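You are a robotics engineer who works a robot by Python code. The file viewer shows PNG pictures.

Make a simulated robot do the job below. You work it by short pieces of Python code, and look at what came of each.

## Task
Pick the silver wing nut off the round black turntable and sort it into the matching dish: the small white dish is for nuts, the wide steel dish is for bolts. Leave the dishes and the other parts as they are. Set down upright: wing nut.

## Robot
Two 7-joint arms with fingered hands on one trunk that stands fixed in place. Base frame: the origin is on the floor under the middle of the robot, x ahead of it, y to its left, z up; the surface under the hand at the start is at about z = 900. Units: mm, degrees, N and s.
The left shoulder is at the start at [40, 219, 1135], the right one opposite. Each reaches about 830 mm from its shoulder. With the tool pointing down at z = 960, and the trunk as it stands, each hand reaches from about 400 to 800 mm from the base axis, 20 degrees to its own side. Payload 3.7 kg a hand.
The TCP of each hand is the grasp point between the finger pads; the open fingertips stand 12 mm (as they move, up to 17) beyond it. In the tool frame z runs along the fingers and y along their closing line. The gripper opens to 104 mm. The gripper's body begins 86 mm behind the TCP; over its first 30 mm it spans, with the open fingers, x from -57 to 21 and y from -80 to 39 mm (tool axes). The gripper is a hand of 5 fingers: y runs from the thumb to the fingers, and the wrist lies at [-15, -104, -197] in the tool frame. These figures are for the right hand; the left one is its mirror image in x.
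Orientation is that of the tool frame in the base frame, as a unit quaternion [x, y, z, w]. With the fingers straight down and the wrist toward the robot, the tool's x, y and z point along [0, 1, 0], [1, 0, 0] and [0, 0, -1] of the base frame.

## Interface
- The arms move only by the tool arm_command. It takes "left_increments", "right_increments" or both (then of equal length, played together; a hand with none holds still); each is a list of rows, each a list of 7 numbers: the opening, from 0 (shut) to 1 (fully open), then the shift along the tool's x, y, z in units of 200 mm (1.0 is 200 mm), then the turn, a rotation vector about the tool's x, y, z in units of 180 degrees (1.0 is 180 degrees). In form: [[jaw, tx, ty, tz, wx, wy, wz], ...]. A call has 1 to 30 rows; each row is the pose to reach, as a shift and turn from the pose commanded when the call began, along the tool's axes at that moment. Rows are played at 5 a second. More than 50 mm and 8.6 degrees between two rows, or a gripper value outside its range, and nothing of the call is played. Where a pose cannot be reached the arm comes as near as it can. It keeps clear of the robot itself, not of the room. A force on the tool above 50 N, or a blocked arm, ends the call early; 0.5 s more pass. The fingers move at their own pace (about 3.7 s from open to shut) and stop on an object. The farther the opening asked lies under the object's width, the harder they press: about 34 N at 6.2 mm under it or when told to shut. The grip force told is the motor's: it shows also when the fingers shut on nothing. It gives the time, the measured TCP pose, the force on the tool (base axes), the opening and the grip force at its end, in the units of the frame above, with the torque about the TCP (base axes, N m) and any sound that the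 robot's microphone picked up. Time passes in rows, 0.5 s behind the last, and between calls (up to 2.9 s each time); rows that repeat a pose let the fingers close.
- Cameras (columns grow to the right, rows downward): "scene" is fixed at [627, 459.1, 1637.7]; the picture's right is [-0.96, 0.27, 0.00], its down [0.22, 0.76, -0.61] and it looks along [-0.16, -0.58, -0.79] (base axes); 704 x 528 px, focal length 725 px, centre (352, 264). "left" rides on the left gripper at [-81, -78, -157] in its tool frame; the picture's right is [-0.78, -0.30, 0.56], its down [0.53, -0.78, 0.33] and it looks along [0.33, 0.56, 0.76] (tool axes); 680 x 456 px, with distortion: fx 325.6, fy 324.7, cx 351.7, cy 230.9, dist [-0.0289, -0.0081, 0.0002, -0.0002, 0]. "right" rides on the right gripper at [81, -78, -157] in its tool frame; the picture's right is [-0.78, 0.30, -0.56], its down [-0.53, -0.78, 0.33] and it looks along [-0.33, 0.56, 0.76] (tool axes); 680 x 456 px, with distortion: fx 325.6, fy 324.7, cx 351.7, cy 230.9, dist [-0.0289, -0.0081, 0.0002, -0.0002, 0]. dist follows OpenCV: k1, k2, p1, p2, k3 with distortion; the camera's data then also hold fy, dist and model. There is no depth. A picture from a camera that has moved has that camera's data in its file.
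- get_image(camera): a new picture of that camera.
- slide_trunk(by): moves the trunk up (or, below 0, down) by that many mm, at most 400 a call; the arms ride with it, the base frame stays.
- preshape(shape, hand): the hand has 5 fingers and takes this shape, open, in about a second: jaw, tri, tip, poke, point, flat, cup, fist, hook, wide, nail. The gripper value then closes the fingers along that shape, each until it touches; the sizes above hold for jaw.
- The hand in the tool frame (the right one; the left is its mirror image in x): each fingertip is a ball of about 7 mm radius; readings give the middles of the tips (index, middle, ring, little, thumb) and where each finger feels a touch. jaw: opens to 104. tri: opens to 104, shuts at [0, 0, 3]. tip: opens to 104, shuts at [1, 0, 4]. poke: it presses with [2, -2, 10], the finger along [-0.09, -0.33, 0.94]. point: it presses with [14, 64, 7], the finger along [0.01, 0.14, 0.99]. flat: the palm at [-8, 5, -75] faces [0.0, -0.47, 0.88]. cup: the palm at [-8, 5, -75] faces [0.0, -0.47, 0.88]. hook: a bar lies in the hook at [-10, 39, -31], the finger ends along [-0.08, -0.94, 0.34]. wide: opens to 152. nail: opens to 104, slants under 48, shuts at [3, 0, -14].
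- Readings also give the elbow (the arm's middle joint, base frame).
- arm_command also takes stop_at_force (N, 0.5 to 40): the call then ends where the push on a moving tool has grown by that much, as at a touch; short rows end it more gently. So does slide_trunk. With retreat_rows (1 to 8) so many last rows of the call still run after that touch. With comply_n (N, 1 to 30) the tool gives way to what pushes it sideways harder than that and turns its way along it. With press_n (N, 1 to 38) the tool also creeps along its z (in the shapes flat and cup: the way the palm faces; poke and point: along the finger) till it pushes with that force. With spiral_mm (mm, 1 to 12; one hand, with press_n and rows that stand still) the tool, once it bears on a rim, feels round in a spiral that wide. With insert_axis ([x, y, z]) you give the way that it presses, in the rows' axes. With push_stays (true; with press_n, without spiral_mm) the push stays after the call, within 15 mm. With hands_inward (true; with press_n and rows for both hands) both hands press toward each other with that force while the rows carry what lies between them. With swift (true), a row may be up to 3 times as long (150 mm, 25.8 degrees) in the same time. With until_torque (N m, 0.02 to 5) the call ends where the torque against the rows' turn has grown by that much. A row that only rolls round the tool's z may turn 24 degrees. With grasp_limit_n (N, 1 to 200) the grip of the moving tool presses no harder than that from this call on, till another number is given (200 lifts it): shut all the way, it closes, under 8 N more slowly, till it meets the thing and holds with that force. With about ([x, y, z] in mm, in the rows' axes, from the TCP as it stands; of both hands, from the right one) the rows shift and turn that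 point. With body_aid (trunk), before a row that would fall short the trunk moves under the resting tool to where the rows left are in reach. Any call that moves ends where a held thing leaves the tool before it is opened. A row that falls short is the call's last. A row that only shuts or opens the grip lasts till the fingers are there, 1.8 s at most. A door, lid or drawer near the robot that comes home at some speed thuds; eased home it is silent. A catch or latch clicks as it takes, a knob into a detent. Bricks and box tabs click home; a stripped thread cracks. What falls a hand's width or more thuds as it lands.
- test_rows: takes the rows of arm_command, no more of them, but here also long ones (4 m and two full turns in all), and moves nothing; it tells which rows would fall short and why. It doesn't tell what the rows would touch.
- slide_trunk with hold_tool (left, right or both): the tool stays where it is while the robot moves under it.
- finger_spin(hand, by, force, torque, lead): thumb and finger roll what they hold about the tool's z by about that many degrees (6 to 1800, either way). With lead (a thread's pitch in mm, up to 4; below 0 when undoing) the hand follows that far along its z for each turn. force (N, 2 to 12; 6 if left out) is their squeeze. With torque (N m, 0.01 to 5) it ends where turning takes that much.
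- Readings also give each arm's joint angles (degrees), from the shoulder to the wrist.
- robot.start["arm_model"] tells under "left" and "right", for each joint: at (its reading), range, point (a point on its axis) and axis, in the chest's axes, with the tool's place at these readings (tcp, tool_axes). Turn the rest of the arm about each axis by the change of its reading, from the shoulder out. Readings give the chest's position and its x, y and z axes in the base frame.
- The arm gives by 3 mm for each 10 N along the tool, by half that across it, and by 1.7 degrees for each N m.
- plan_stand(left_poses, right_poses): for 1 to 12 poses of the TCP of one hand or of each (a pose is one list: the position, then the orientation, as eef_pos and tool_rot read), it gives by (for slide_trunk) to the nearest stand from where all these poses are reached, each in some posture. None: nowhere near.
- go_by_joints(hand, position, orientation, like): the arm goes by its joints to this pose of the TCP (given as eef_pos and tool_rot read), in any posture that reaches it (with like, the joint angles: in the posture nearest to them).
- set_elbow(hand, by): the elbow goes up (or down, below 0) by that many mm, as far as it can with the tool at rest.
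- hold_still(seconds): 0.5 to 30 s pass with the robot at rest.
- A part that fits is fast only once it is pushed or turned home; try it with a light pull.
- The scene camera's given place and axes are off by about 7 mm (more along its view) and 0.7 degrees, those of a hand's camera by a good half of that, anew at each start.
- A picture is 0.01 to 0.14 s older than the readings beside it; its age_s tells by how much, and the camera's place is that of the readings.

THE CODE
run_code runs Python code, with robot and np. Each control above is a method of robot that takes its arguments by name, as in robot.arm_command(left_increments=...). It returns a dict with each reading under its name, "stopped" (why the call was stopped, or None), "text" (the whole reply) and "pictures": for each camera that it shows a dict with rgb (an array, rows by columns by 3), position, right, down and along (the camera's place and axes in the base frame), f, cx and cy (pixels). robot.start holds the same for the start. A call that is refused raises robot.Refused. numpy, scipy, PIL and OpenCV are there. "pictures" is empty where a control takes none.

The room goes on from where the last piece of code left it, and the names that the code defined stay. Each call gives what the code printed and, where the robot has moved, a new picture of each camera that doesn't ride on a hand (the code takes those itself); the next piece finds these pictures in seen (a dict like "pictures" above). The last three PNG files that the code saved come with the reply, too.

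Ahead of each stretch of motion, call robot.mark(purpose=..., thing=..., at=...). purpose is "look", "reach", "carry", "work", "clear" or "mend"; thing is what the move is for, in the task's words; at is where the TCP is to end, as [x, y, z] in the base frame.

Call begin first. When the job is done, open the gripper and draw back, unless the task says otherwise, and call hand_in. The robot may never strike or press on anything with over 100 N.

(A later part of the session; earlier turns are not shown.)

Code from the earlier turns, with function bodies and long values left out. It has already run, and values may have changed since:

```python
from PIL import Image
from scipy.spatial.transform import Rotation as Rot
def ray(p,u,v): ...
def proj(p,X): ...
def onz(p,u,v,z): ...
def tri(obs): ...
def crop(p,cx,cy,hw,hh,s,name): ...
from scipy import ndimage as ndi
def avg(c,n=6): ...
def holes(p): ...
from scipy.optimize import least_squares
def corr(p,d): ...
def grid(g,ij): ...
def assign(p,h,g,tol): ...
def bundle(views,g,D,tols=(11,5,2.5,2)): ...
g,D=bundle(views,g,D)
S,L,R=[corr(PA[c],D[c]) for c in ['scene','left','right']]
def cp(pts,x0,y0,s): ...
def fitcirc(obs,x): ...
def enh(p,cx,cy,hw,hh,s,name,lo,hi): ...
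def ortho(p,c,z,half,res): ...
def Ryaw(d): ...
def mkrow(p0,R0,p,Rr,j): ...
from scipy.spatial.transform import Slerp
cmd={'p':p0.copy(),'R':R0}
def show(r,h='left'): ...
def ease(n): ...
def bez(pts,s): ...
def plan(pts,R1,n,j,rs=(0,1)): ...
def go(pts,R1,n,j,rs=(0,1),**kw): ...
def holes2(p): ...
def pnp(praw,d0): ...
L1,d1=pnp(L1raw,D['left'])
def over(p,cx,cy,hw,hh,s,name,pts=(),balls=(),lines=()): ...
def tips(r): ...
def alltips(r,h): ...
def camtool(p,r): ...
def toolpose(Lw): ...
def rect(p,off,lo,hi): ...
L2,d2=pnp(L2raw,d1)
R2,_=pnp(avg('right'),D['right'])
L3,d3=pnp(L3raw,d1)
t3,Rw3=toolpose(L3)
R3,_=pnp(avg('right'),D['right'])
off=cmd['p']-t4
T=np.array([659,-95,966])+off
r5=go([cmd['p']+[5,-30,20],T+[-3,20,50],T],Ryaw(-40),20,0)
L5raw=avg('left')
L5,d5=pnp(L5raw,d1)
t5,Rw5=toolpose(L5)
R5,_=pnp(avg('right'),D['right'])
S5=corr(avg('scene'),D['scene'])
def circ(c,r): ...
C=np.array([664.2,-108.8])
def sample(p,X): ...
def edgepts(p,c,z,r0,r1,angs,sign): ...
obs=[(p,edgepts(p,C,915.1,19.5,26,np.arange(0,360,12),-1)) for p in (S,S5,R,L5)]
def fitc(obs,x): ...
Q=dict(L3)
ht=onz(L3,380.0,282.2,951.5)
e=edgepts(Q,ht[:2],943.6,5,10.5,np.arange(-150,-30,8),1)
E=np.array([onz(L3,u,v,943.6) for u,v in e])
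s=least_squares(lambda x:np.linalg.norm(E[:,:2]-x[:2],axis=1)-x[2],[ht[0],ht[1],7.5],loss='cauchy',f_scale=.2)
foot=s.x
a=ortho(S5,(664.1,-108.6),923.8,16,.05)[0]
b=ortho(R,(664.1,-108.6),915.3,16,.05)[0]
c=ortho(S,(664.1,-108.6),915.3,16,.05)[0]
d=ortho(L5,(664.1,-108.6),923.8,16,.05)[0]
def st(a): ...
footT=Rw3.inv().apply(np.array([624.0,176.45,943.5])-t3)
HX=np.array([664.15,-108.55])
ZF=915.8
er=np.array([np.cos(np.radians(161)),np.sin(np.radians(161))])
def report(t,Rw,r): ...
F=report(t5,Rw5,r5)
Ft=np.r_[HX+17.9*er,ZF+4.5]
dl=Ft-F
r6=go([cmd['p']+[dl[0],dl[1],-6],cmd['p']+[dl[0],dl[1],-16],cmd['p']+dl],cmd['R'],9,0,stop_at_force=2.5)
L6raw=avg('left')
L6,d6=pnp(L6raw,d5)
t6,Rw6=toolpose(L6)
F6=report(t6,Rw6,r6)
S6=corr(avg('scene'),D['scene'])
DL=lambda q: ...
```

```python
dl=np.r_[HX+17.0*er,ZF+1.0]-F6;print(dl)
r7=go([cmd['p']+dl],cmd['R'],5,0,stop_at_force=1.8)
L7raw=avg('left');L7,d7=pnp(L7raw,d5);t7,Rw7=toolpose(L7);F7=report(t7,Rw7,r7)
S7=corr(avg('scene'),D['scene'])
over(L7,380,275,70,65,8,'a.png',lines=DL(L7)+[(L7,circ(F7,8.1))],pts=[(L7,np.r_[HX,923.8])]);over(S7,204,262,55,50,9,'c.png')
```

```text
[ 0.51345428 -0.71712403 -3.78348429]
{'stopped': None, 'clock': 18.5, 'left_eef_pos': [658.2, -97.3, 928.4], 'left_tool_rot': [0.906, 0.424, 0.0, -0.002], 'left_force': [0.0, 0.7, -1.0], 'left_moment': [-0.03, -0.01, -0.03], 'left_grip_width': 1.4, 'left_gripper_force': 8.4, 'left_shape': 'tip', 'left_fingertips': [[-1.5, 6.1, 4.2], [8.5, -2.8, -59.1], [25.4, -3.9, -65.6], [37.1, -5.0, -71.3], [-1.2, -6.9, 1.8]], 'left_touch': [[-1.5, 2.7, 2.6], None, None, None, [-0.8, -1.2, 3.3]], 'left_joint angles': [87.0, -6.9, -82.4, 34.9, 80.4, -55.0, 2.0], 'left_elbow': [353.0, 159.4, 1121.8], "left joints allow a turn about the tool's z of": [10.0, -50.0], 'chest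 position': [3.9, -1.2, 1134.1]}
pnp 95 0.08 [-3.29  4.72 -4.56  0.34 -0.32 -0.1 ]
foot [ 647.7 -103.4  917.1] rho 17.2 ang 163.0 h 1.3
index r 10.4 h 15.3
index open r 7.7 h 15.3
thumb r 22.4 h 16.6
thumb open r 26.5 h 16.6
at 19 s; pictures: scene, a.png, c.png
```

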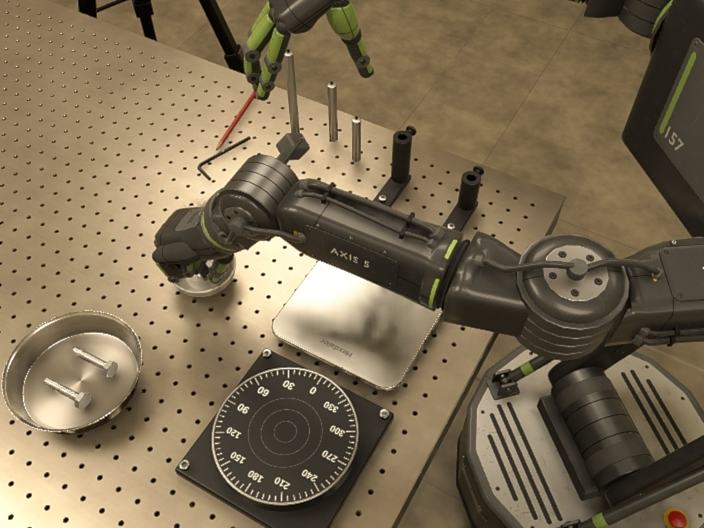

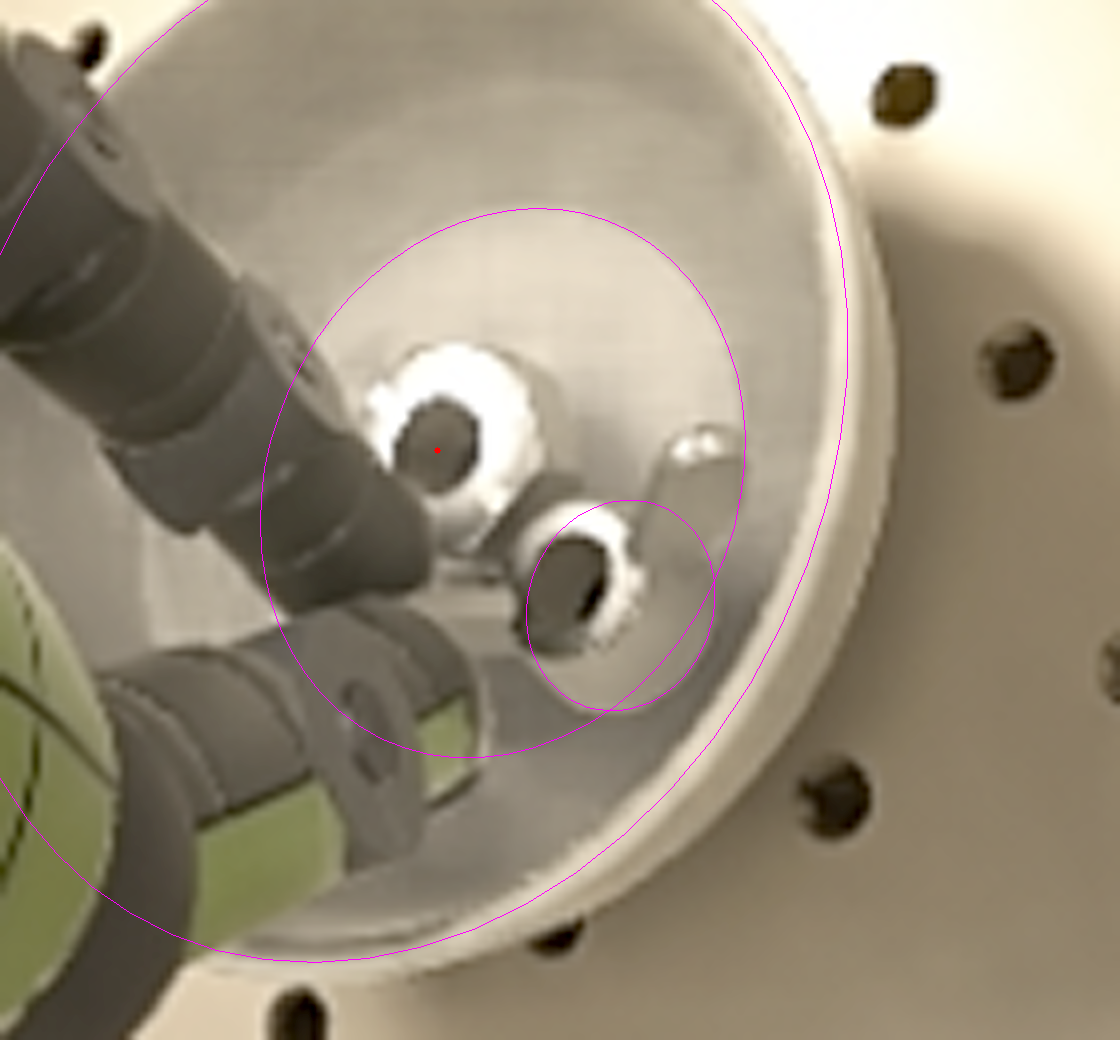

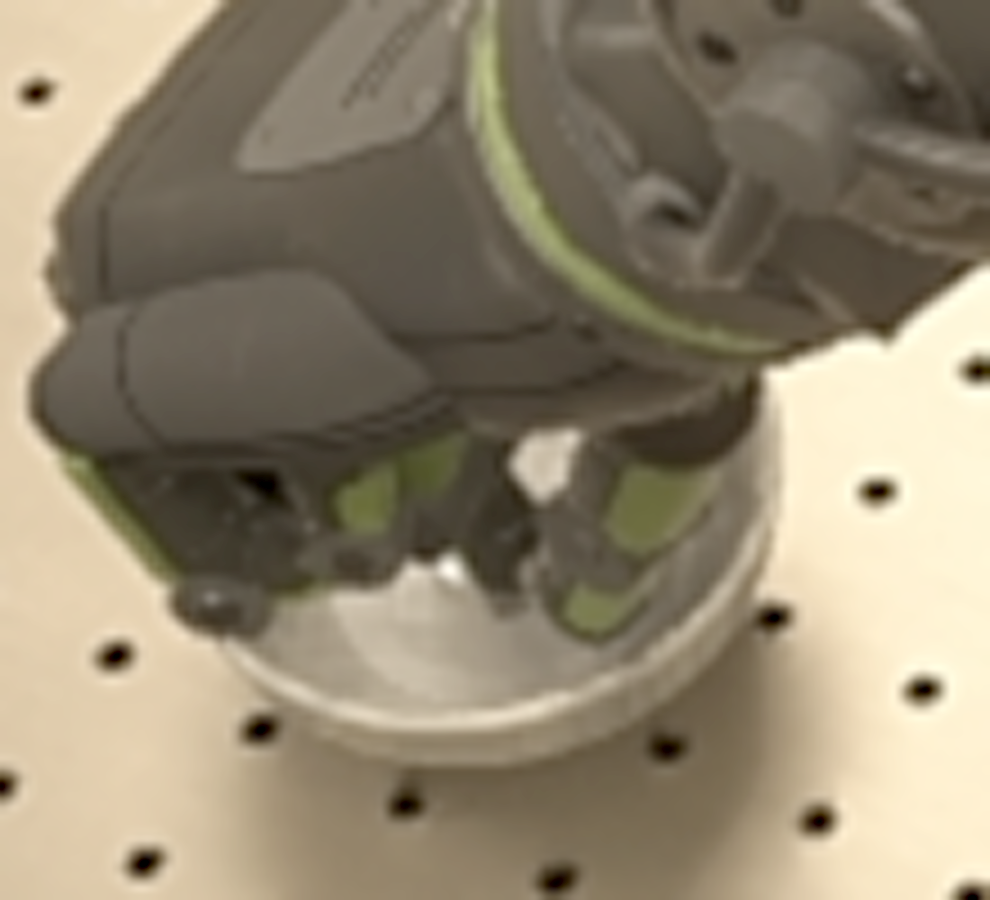

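```python
robot.mark(purpose='clear',thing='silver wing nut',at=[658,-97,975])
r8=robot.arm_command(left_increments=[[0.062,0,0,0,0,0,0]]);show(r8)
L8raw=avg('left');L8,d8=pnp(L8raw,d5);t8,Rw8=toolpose(L8);F8=report(t8,Rw8,r8)
S8=corr(avg('scene'),D['scene'])
over(L8,380,275,70,65,8,'a.png',lines=DL(L8)+[(L8,circ(F8,8.1))],pts=[(L8,np.r_[HX,923.8])]);over(S8,204,262,55,50,9,'c.png')
```

```text
{'stopped': None, 'clock': 19.3, 'left_eef_pos': [658.1, -97.4, 928.5], 'left_tool_rot': [0.906, 0.424, 0.0, -0.002], 'left_force': [-0.1, -0.6, -0.5], 'left_mean force': [0.1, 0.1, -0.37], 'left_moment': [0.01, 0.0, 0.0], 'left_grip_width': 5.4, 'left_gripper_force': 0.0, 'left_shape': 'tip', 'left_fingertips': [[-2.4, 7.7, 4.1], [8.5, -2.8, -59.1], [25.4, -3.9, -65.6], [37.1, -5.0, -71.3], [0.1, -9.4, 2.0]], 'left_joint angles': [87.0, -6.9, -82.4, 35.0, 80.4, -55.0, 2.0], 'left_elbow': [353.0, 159.4, 1121.8], "left joints allow a turn about the tool's z of": [10.0, -50.0], 'chest position': [3.9, -1.2, 1134.1]}
pnp 101 0.07 [-3.23  4.76 -4.57  0.35 -0.34 -0.1 ]
foot [ 647.6 -103.5  917.2] rho 17.3 ang 163.0 h 1.4
index r 10.4 h 15.4
index open r 7.6 h 15.4
thumb r 22.4 h 16.7
thumb open r 26.5 h 16.7
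at 19 s; pictures: scene, a.png, c.png
```

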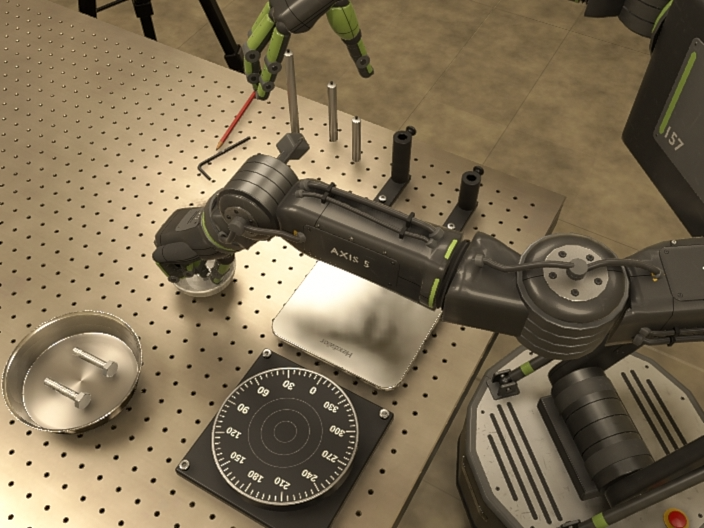

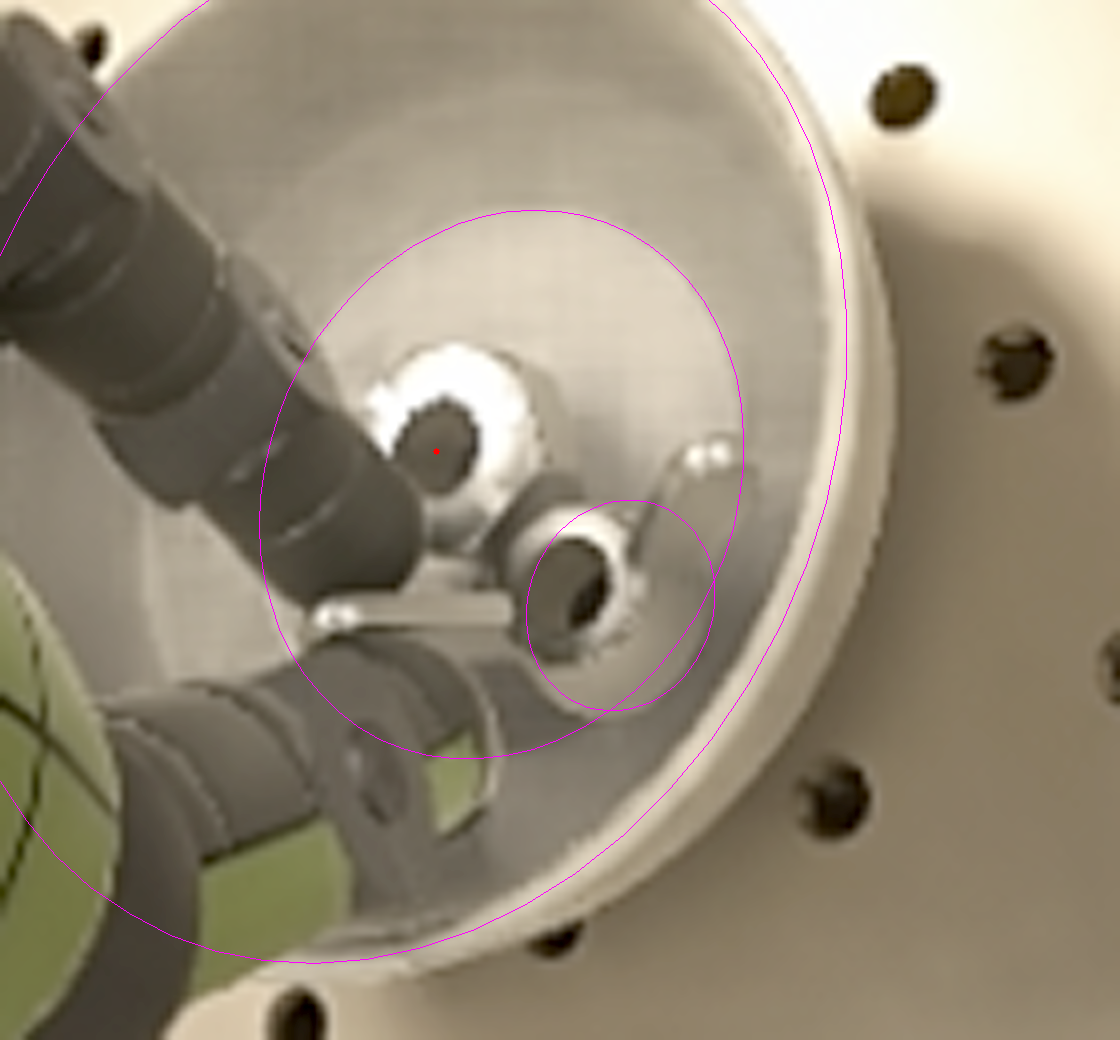

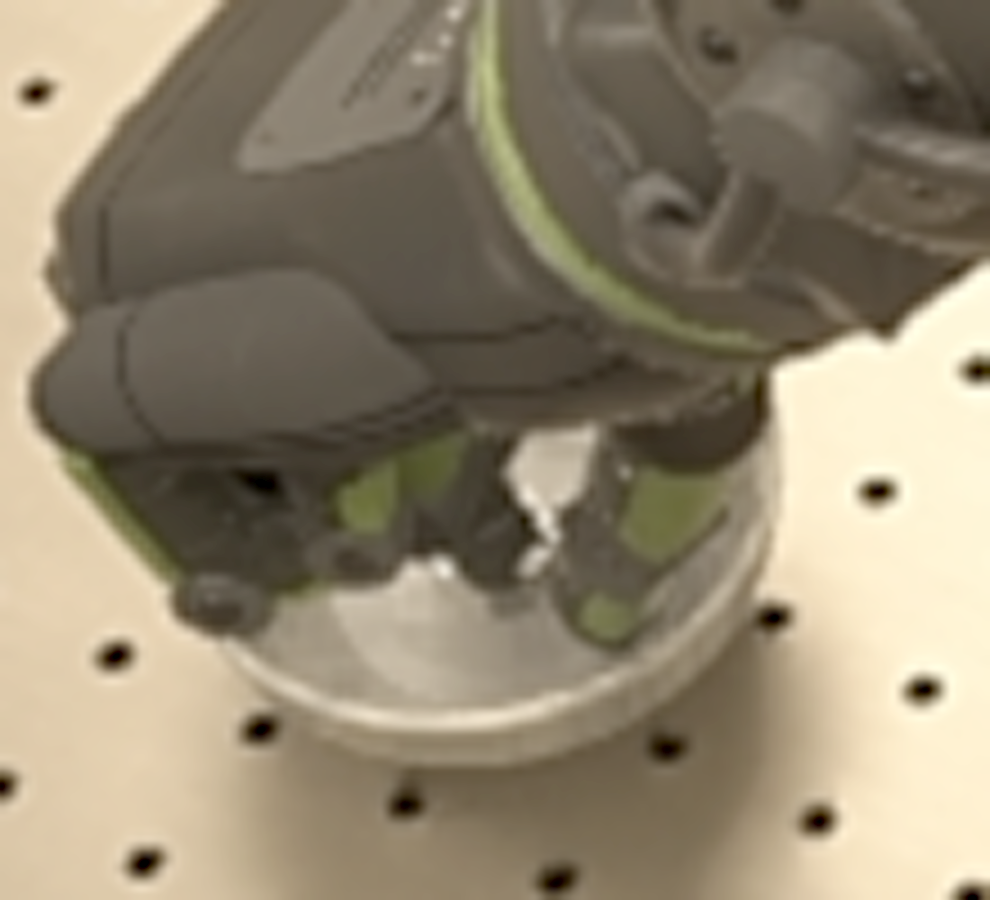

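```python
E=np.array([540,130,1060.]);robot.mark(purpose='clear',thing='silver wing nut',at=list(E))
pS=cmd['p'].copy();RS=cmd['R']
rows=[mkrow(pS,RS,pS+[0,0,z],RS,0.062) for z in (2,7,15,27)]
a0=pS+[0,0,27];sl=Slerp([0,1],Rot.concatenate([RS,Ryaw(-15)]));n=15
for k in range(1,n+1):
    u=k/n;s_=(u**3-2*u**2+u)*1.0+(3*u*u-2*u**3)
    rows.append(mkrow(pS,RS,bez([a0,a0+[0,15,70],E+[40,-90,0],E],s_),sl(float(np.clip((s_-.3)/.7,0,1))),0.062 if k<2 else 1.0))
tr=robot.test_rows(left_increments=rows)['text'];print(tr)
if tr.startswith('every row'):
    r9=robot.arm_command(left_increments=rows);show(r9);print(r9['right_eef_pos'])
    cmd['p']=E;cmd['R']=Ryaw(-15)
    S9=corr(avg('scene'),D['scene']);R9,_=pnp(avg('right'),D['right']);L9,_=pnp(avg('left'),d1)
    for q,nm in((S9,'a.png'),(R9,'b.png'),(L9,'c.png')):
        u,v=proj(q,[660,-107,925])[0].astype(int);print(u,v)
        if 45<u<635 and 42<v<414: over(q,u,v,45,42,11,nm,lines=DL(q)[:1],pts=[(q,np.r_[HX,923.8])])
```

```text
every row is in reach
left fingertips at the last pose, as now bent (base frame): [[545.0, 125.0, 1058.0], [538.0, 138.0, 1121.0], [541.0, 154.0, 1127.0], [543.0, 166.0, 1133.0], [529.0, 131.0, 1060.0]]
{'stopped': None, 'clock': 24.1, 'left_eef_pos': [537.0, 127.7, 1061.8], 'left_tool_rot': [0.793, 0.609, 0.0, 0.001], 'left_force': [-0.5, 0.1, 0.0], 'left_moment': [-0.01, 0.02, -0.02], 'left_grip_width': 94.3, 'left_gripper_force': 0.1, 'left_shape': 'tip', 'left_fingertips': [[0.5, 58.5, 1.8], [8.8, -3.9, -46.8], [24.6, -6.8, -55.9], [36.8, -7.5, -61.5], [0.2, -59.1, 1.9]], 'left_joint angles': [100.8, 40.8, -81.2, 100.9, 74.4, -77.9, 46.7], 'left_elbow': [287.1, 410.9, 1188.7], "left joints allow a turn about the tool's z of": [120.0, -140.0], 'chest position': [3.4, -0.6, 1135.9]}
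[497.8, -175.1, 1130.8]
pnp 133 0.06 [-1.58 -4.02 -1.21  0.32 -0.18  0.3 ]
pnp 117 0.06 [-1.36  1.49  0.86  0.36 -0.3  -0.09]
206 270
260 187
525 74
at 36 s; pictures: scene, a.png, b.png, c.png
```

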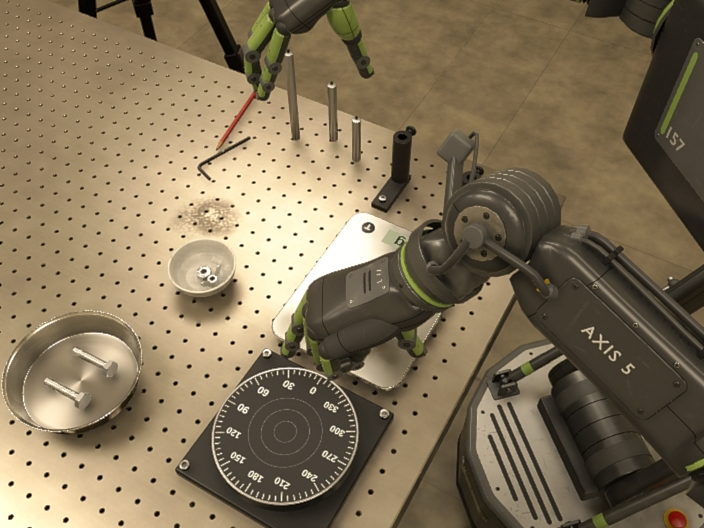

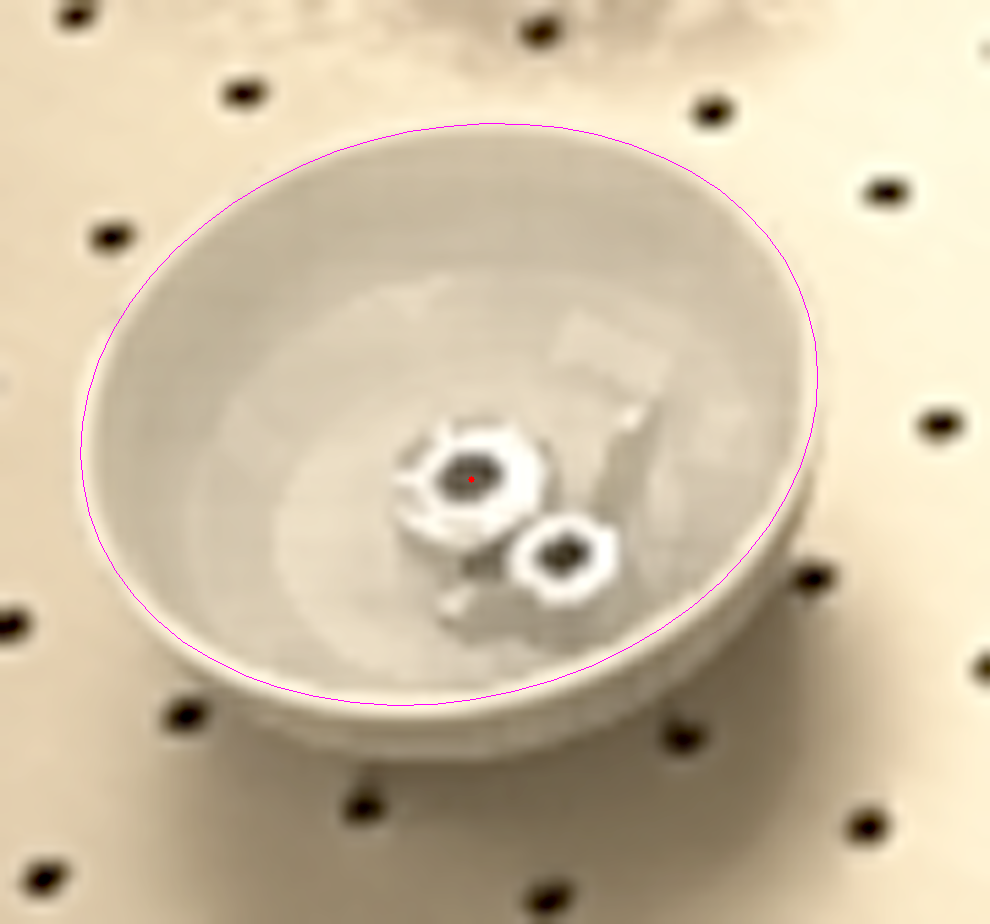

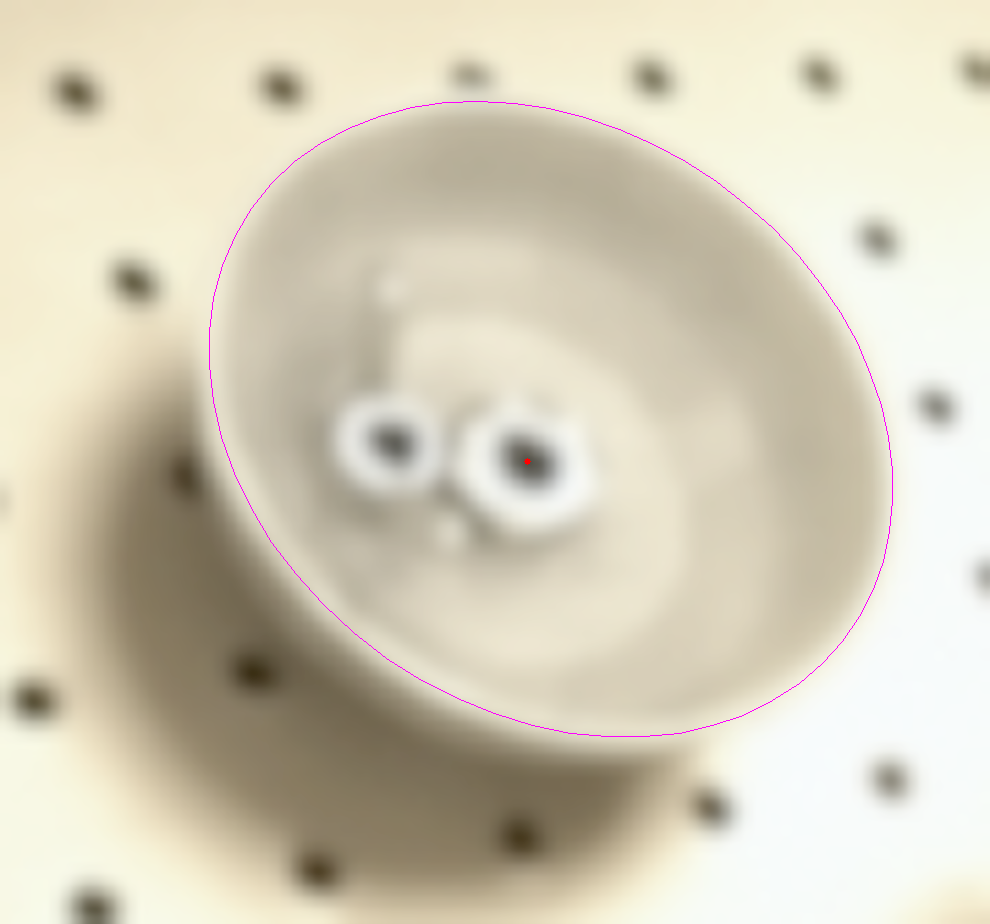

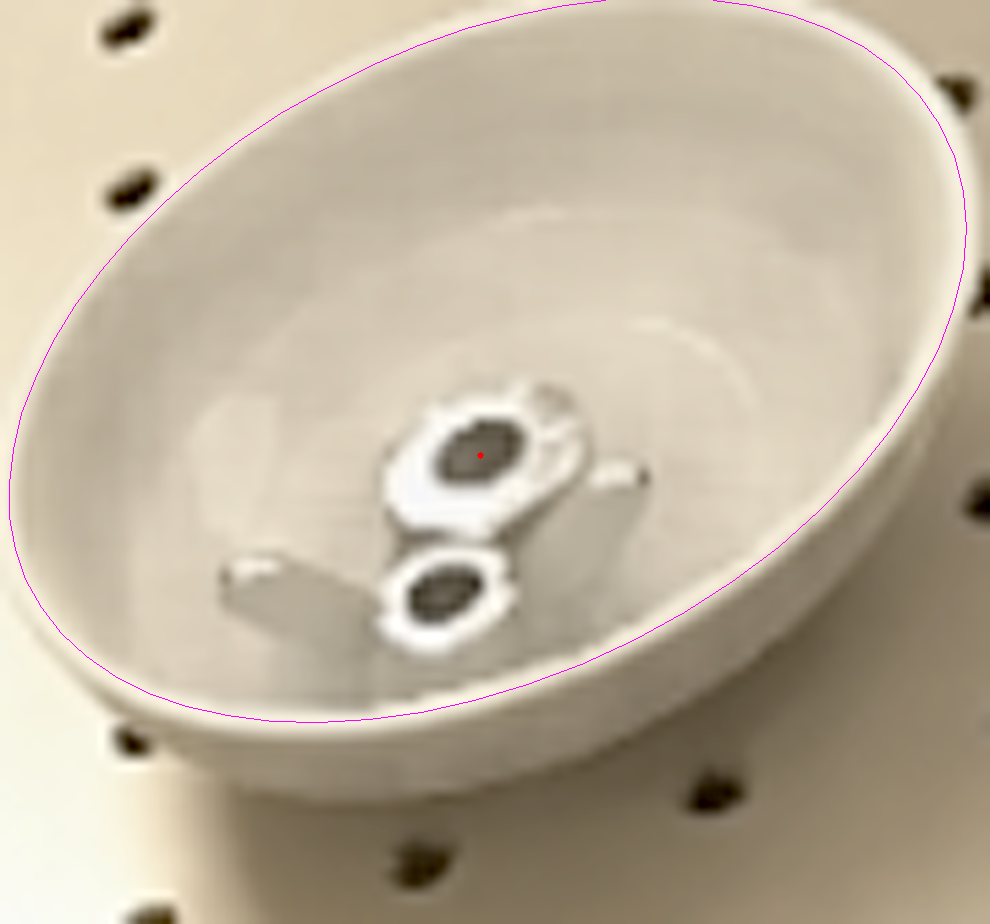

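```python
def T3(s,r,l): return tri([(S9,*cp([s],161,228,11)[0]),(R9,*cp([r],215,145,11)[0]),(L9,*cp([l],480,32,11)[0])])
h=T3((565,554),(393,444),(445,594));a=T3((630,415),(453,535),(254,568));b=T3((457,603),(391,288),(618,472));print(h,a,b)
ax=(a[0]+b[0])/2-h[0];wv=b[0]-a[0];wv/=np.linalg.norm(wv);ax-=wv*(ax@wv);print('tilt',np.degrees(np.arccos(ax[2]/np.linalg.norm(ax))))
```

```text
(array([655.6, -95. , 924.1]), [0.1, 0.1, 0.2]) (array([649.6, -94.9, 939.4]), [6.1, 13.4, 18.2]) (array([660.5, -94.3, 930.4]), [9.5, 11.5, 19.2])
tilt 39.60348228232499
at 36 s; pictures: none, as the robot has not moved
```

```python
a=T3((630,415),(453,535),(618,472));b=T3((457,603),(391,288),(254,568));print(h,a,b)
ax=(a[0]+b[0])/2-h[0];wv=b[0]-a[0];wv/=np.linalg.norm(wv);ax-=wv*(ax@wv);print('tilt',np.degrees(np.arccos(ax[2]/np.linalg.norm(ax))))
rh=robot.hold_still(seconds=2);print(rh['clock'],rh['left_grip_width'])
S10=corr(avg('scene'),D['scene']);L10,_=pnp(avg('left'),d1)
over(S10,206,270,45,42,11,'a.png',pts=[(S10,x[0]) for x in(h,a,b)]);over(L10,525,74,45,42,11,'c.png',pts=[(L10,x[0]) for x in(h,a,b)])
```

```text
(array([655.6, -95. , 924.1]), [0.1, 0.1, 0.2]) (array([ 645.1, -106.1,  932.1]), [0.3, 0.5, 0.4]) (array([667.6, -85.3, 932.6]), [0.2, 0.1, 0.1])
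tilt 7.132667926587236
40.2 94.3
pnp 118 0.06 [-1.34  1.48  0.85  0.36 -0.31 -0.09]
at 47 s; pictures: scene, a.png, c.png
```

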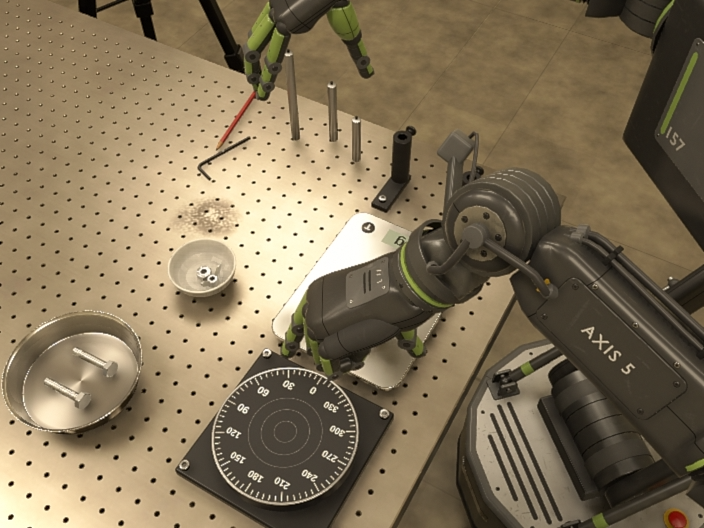

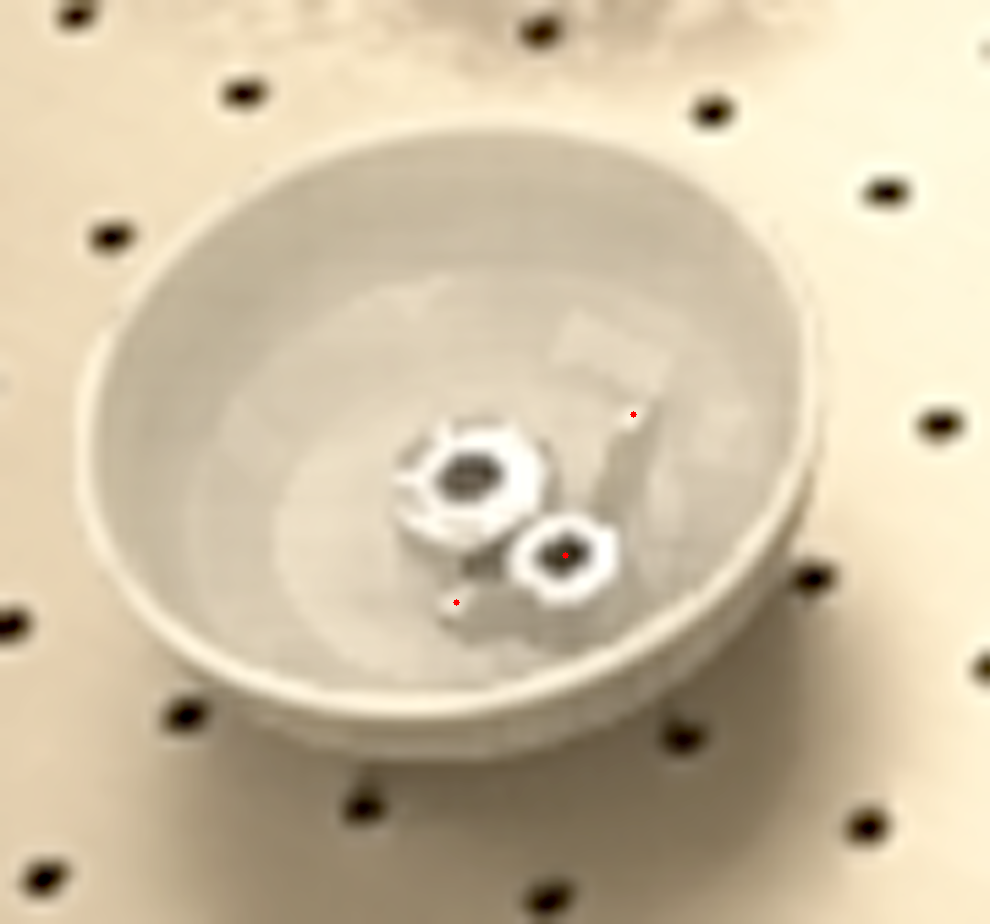

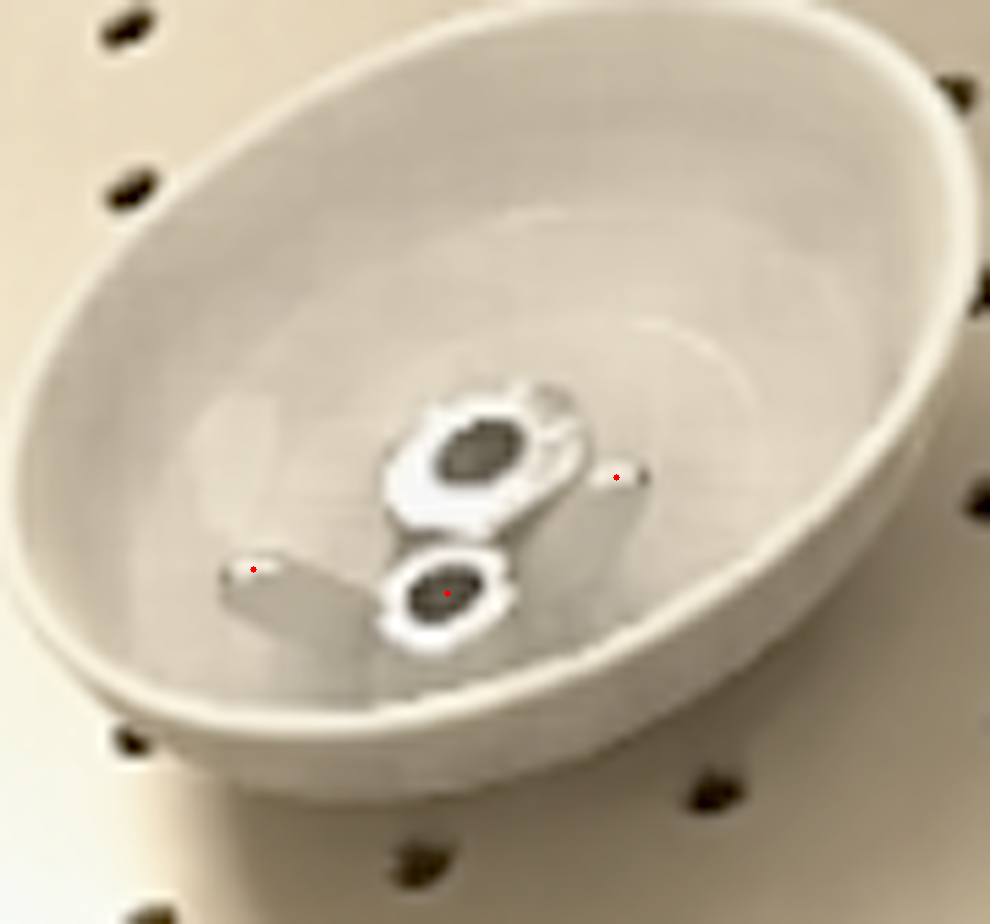

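```python
print(rh['text'])
def cen(p,q,X,rad=5):
    u,v=proj(q,X)[0];g_=p['rgb'].astype(float).mean(2);yy,xx=np.mgrid[:g_.shape[0],:g_.shape[1]]
    W=np.clip(170-g_,0,None)*(np.hypot(xx-u,yy-v)<rad);return np.array([(W*xx).sum(),(W*yy).sum()])/W.sum()
fr=[]
for k in range(10):
    r=robot.get_image(camera='left');p=r['pictures']['left'];fr.append(p['rgb'].astype(float).mean(2))
    print(r['taken'],cen(p,L10,h[0],4).round(2),cen(p,L10,np.r_[HX,923.8]).round(2))
print('before',cen(L9,L10,h[0],4).round(2),cen(L9,L10,np.r_[HX,923.8]).round(2))
fr=np.array(fr);fr/=fr.mean((1,2),keepdims=True)/fr.mean();sd=fr.std(0)
Image.fromarray(np.clip(sd*30,0,255).astype(np.uint8)).resize((1360,912)).save('a.png')
Image.fromarray(np.clip(np.abs(S10['rgb'].astype(float)-S['rgb']).mean(2)*4,0,255).astype(np.uint8)).resize((1408,1056)).save('b.png')
```

```text
clock: 40.2
left_eef_pos: [537.0, 127.9, 1061.7]
left_tool_rot: [0.793, 0.609, 0.0, 0.001]
left_force: [1.4, 0.2, 0.1]
left_mean force: [-0.07, -0.1, 0.18]
left_moment: [-0.01, 0.03, -0.01]
left_grip_width: 94.3
left_gripper_force: 0.1
left_shape: tip
left_fingertips: [[0.5, 58.5, 1.8], [8.8, -3.9, -46.8], [24.6, -6.8, -55.9], [36.8, -7.5, -61.5], [0.2, -59.1, 1.9]]
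left_joint angles: [100.8, 40.8, -81.2, 100.9, 74.4, -77.9, 46.7]
left_elbow: [287.1, 410.9, 1188.7]
right_eef_pos: [497.8, -175.1, 1130.8]
right_tool_rot: [0.706, 0.708, -0.001, 0.0]
right_force: [0.1, 0.4, -0.2]
right_mean force: [-0.02, 0.1, -0.02]
right_moment: [0.0, 0.01, 0.03]
right_grip_width: 103.8
right_gripper_force: 0.1
right_shape: jaw
right_fingertips: [[5.8, 57.9, 2.6], [-10.8, 58.9, 4.8], [-27.6, 59.3, 0.1], [-43.0, 56.8, -18.4], [0.3, -59.0, 2.3]]
right_joint angles: [93.6, 40.2, -56.5, 105.6, -112.0, 105.7, -125.2]
right_elbow: [292.2, -413.2, 1162.1]
trunk travel left (down, up): [-372.0, 100.0]
chest position: [3.5, -0.6, 1135.9]
chest axes: [[1.0, 0.0, -0.0024], [0.0, 1.0, 0.0001], [0.0024, -0.0001, 1.0]]
 [519.86  85.54] [523.31  72.59]
 [519.88  85.53] [523.34  72.58]
 [519.83  85.46] [523.31  72.6 ]
 [519.89  85.53] [523.34  72.59]
 [519.89  85.5 ] [523.31  72.6 ]
 [519.86  85.46] [523.31  72.6 ]
 [519.89  85.53] [523.33  72.59]
 [519.84  85.46] [523.32  72.59]
 [519.83  85.52] [523.31  72.59]
 [519.86  85.53] [523.33  72.58]
before [519.87  85.51] [523.33  72.59]
at 55 s; pictures: a.png, b.png
```

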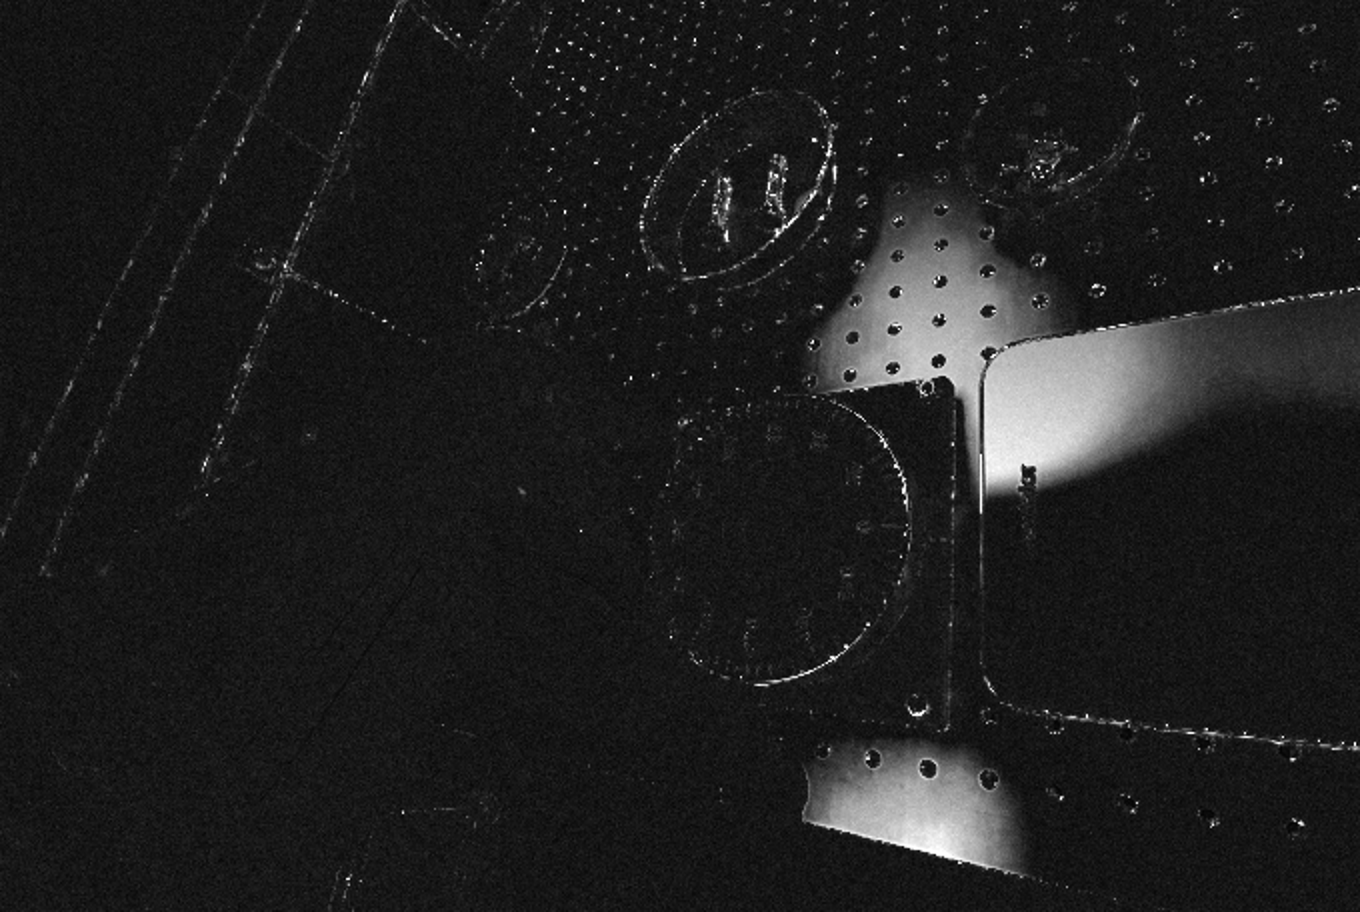

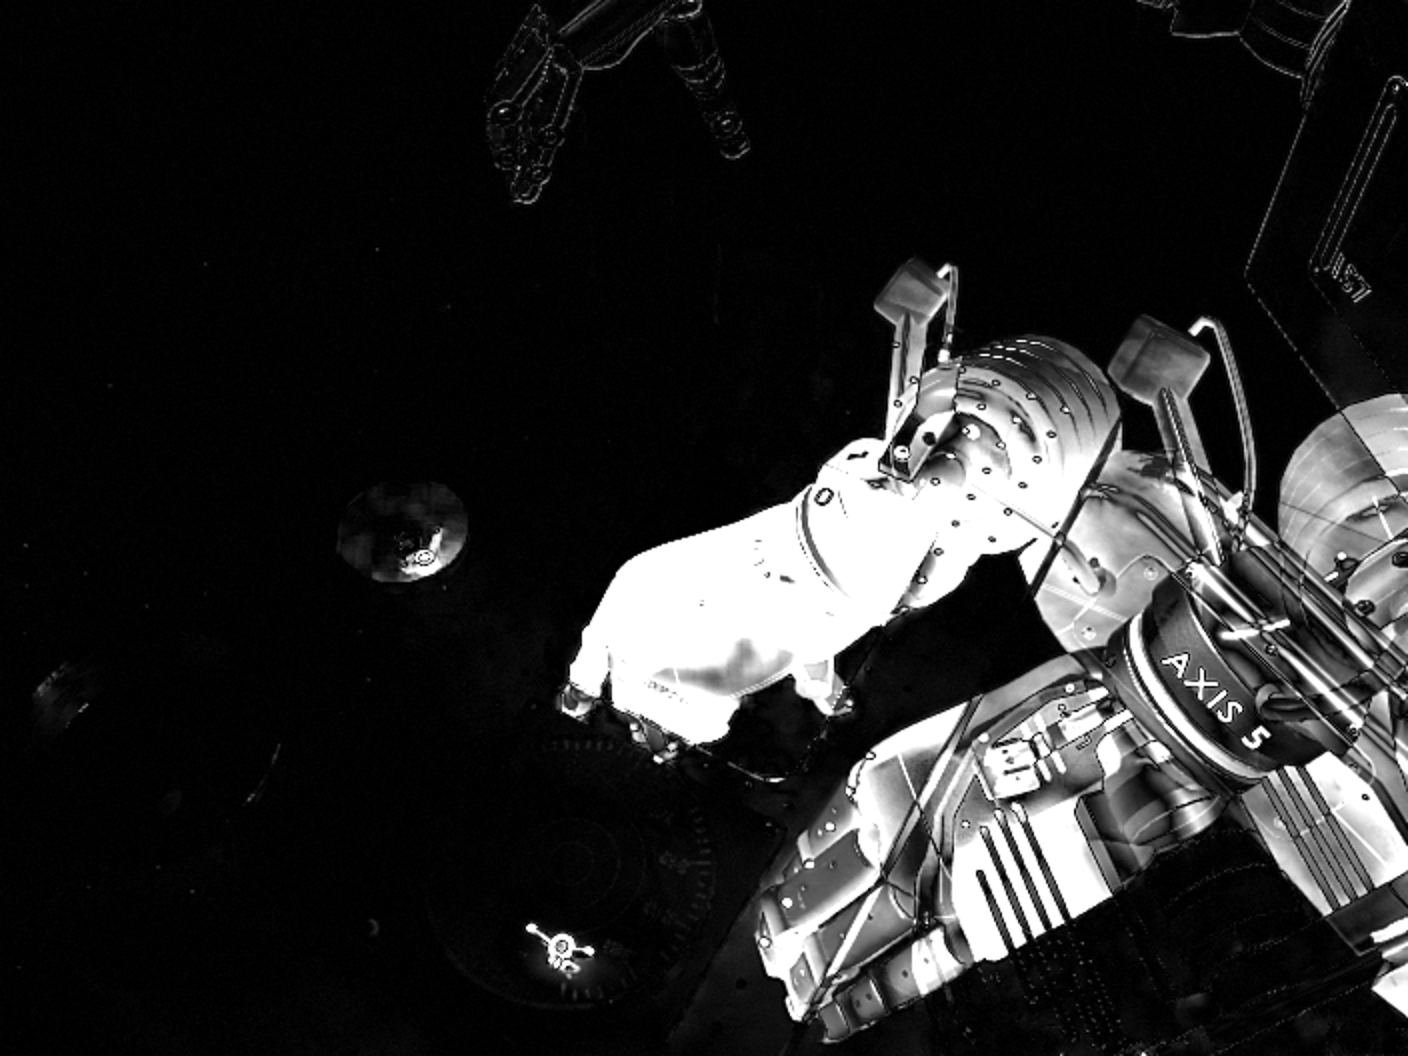

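```python
fr=np.array([robot.get_image(camera='scene')['pictures']['scene']['rgb'].astype(float).mean(2) for k in range(10)])
m=(fr.mean(0)<180);fr/=(fr[:,m].mean(1)/fr[:,m].mean())[:,None,None];sd=fr.std(0)
Image.fromarray(np.clip(sd*30,0,255).astype(np.uint8)).resize((1408,1056)).save('a.png')
Image.fromarray(np.clip(sd[228:312,161:251]*30,0,255).astype(np.uint8)).resize((990,924),Image.NEAREST).save('b.png')
for f_ in fr:
    p={'rgb':np.dstack([f_]*3)};print(cen(p,S10,h[0],3.5).round(3),cen(p,S10,np.r_[HX,923.8],4).round(3))
```

```text
[211.786 278.048] [203.257 270.883]
[211.784 278.05 ] [203.258 270.886]
[211.784 278.049] [203.257 270.878]
[211.784 278.045] [203.259 270.878]
[211.789 278.048] [203.263 270.882]
[211.78  278.051] [203.257 270.882]
[211.784 278.047] [203.257 270.878]
[211.783 278.049] [203.257 270.876]
[211.787 278.048] [203.255 270.88 ]
[211.786 278.045] [203.261 270.879]
at 62 s; pictures: a.png, b.png
```

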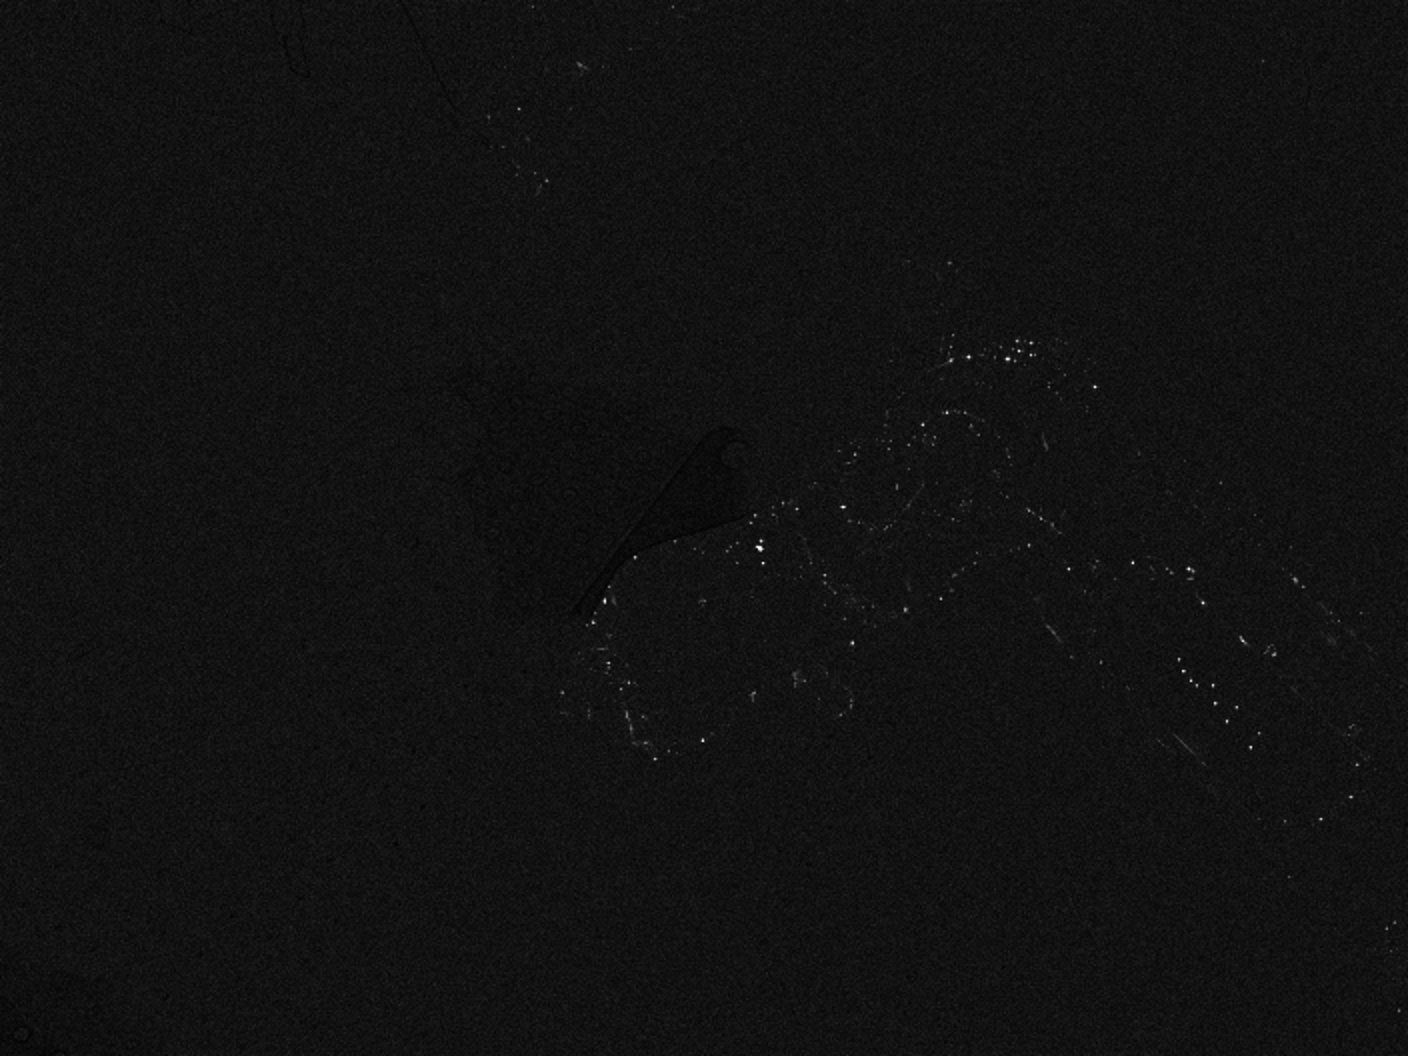

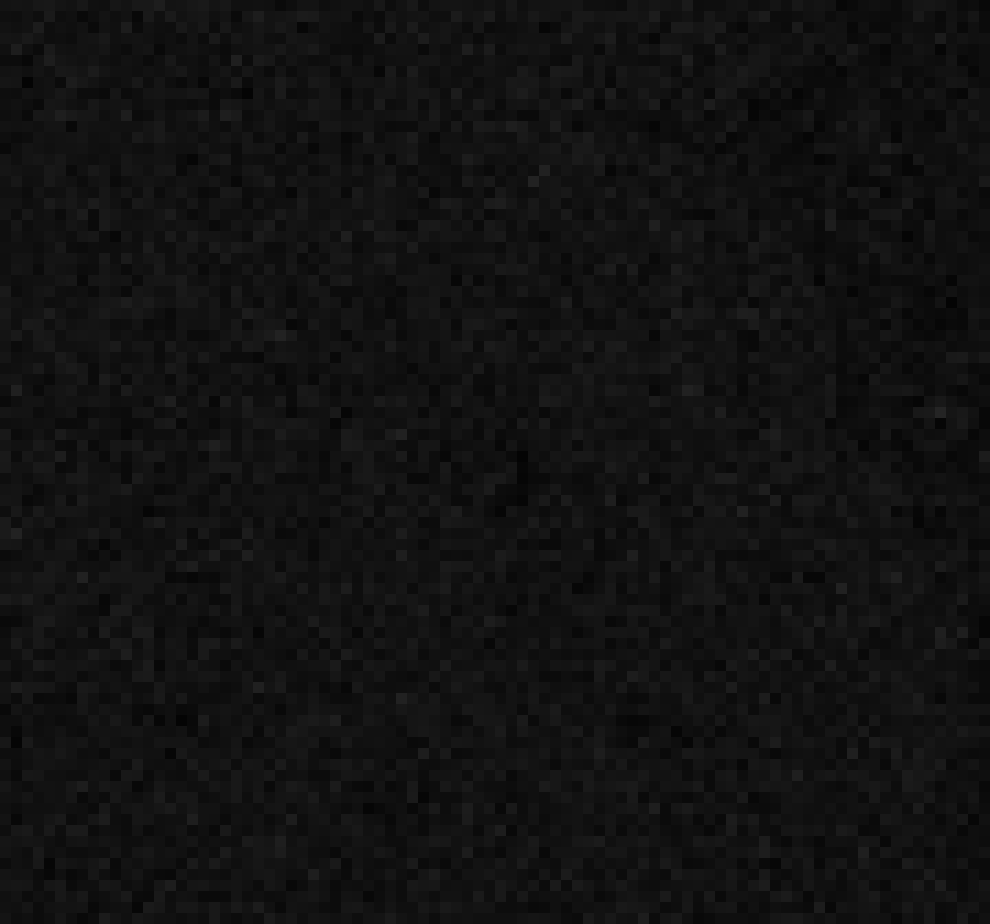

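Request:
hand_in()

```text
Handed in.
```

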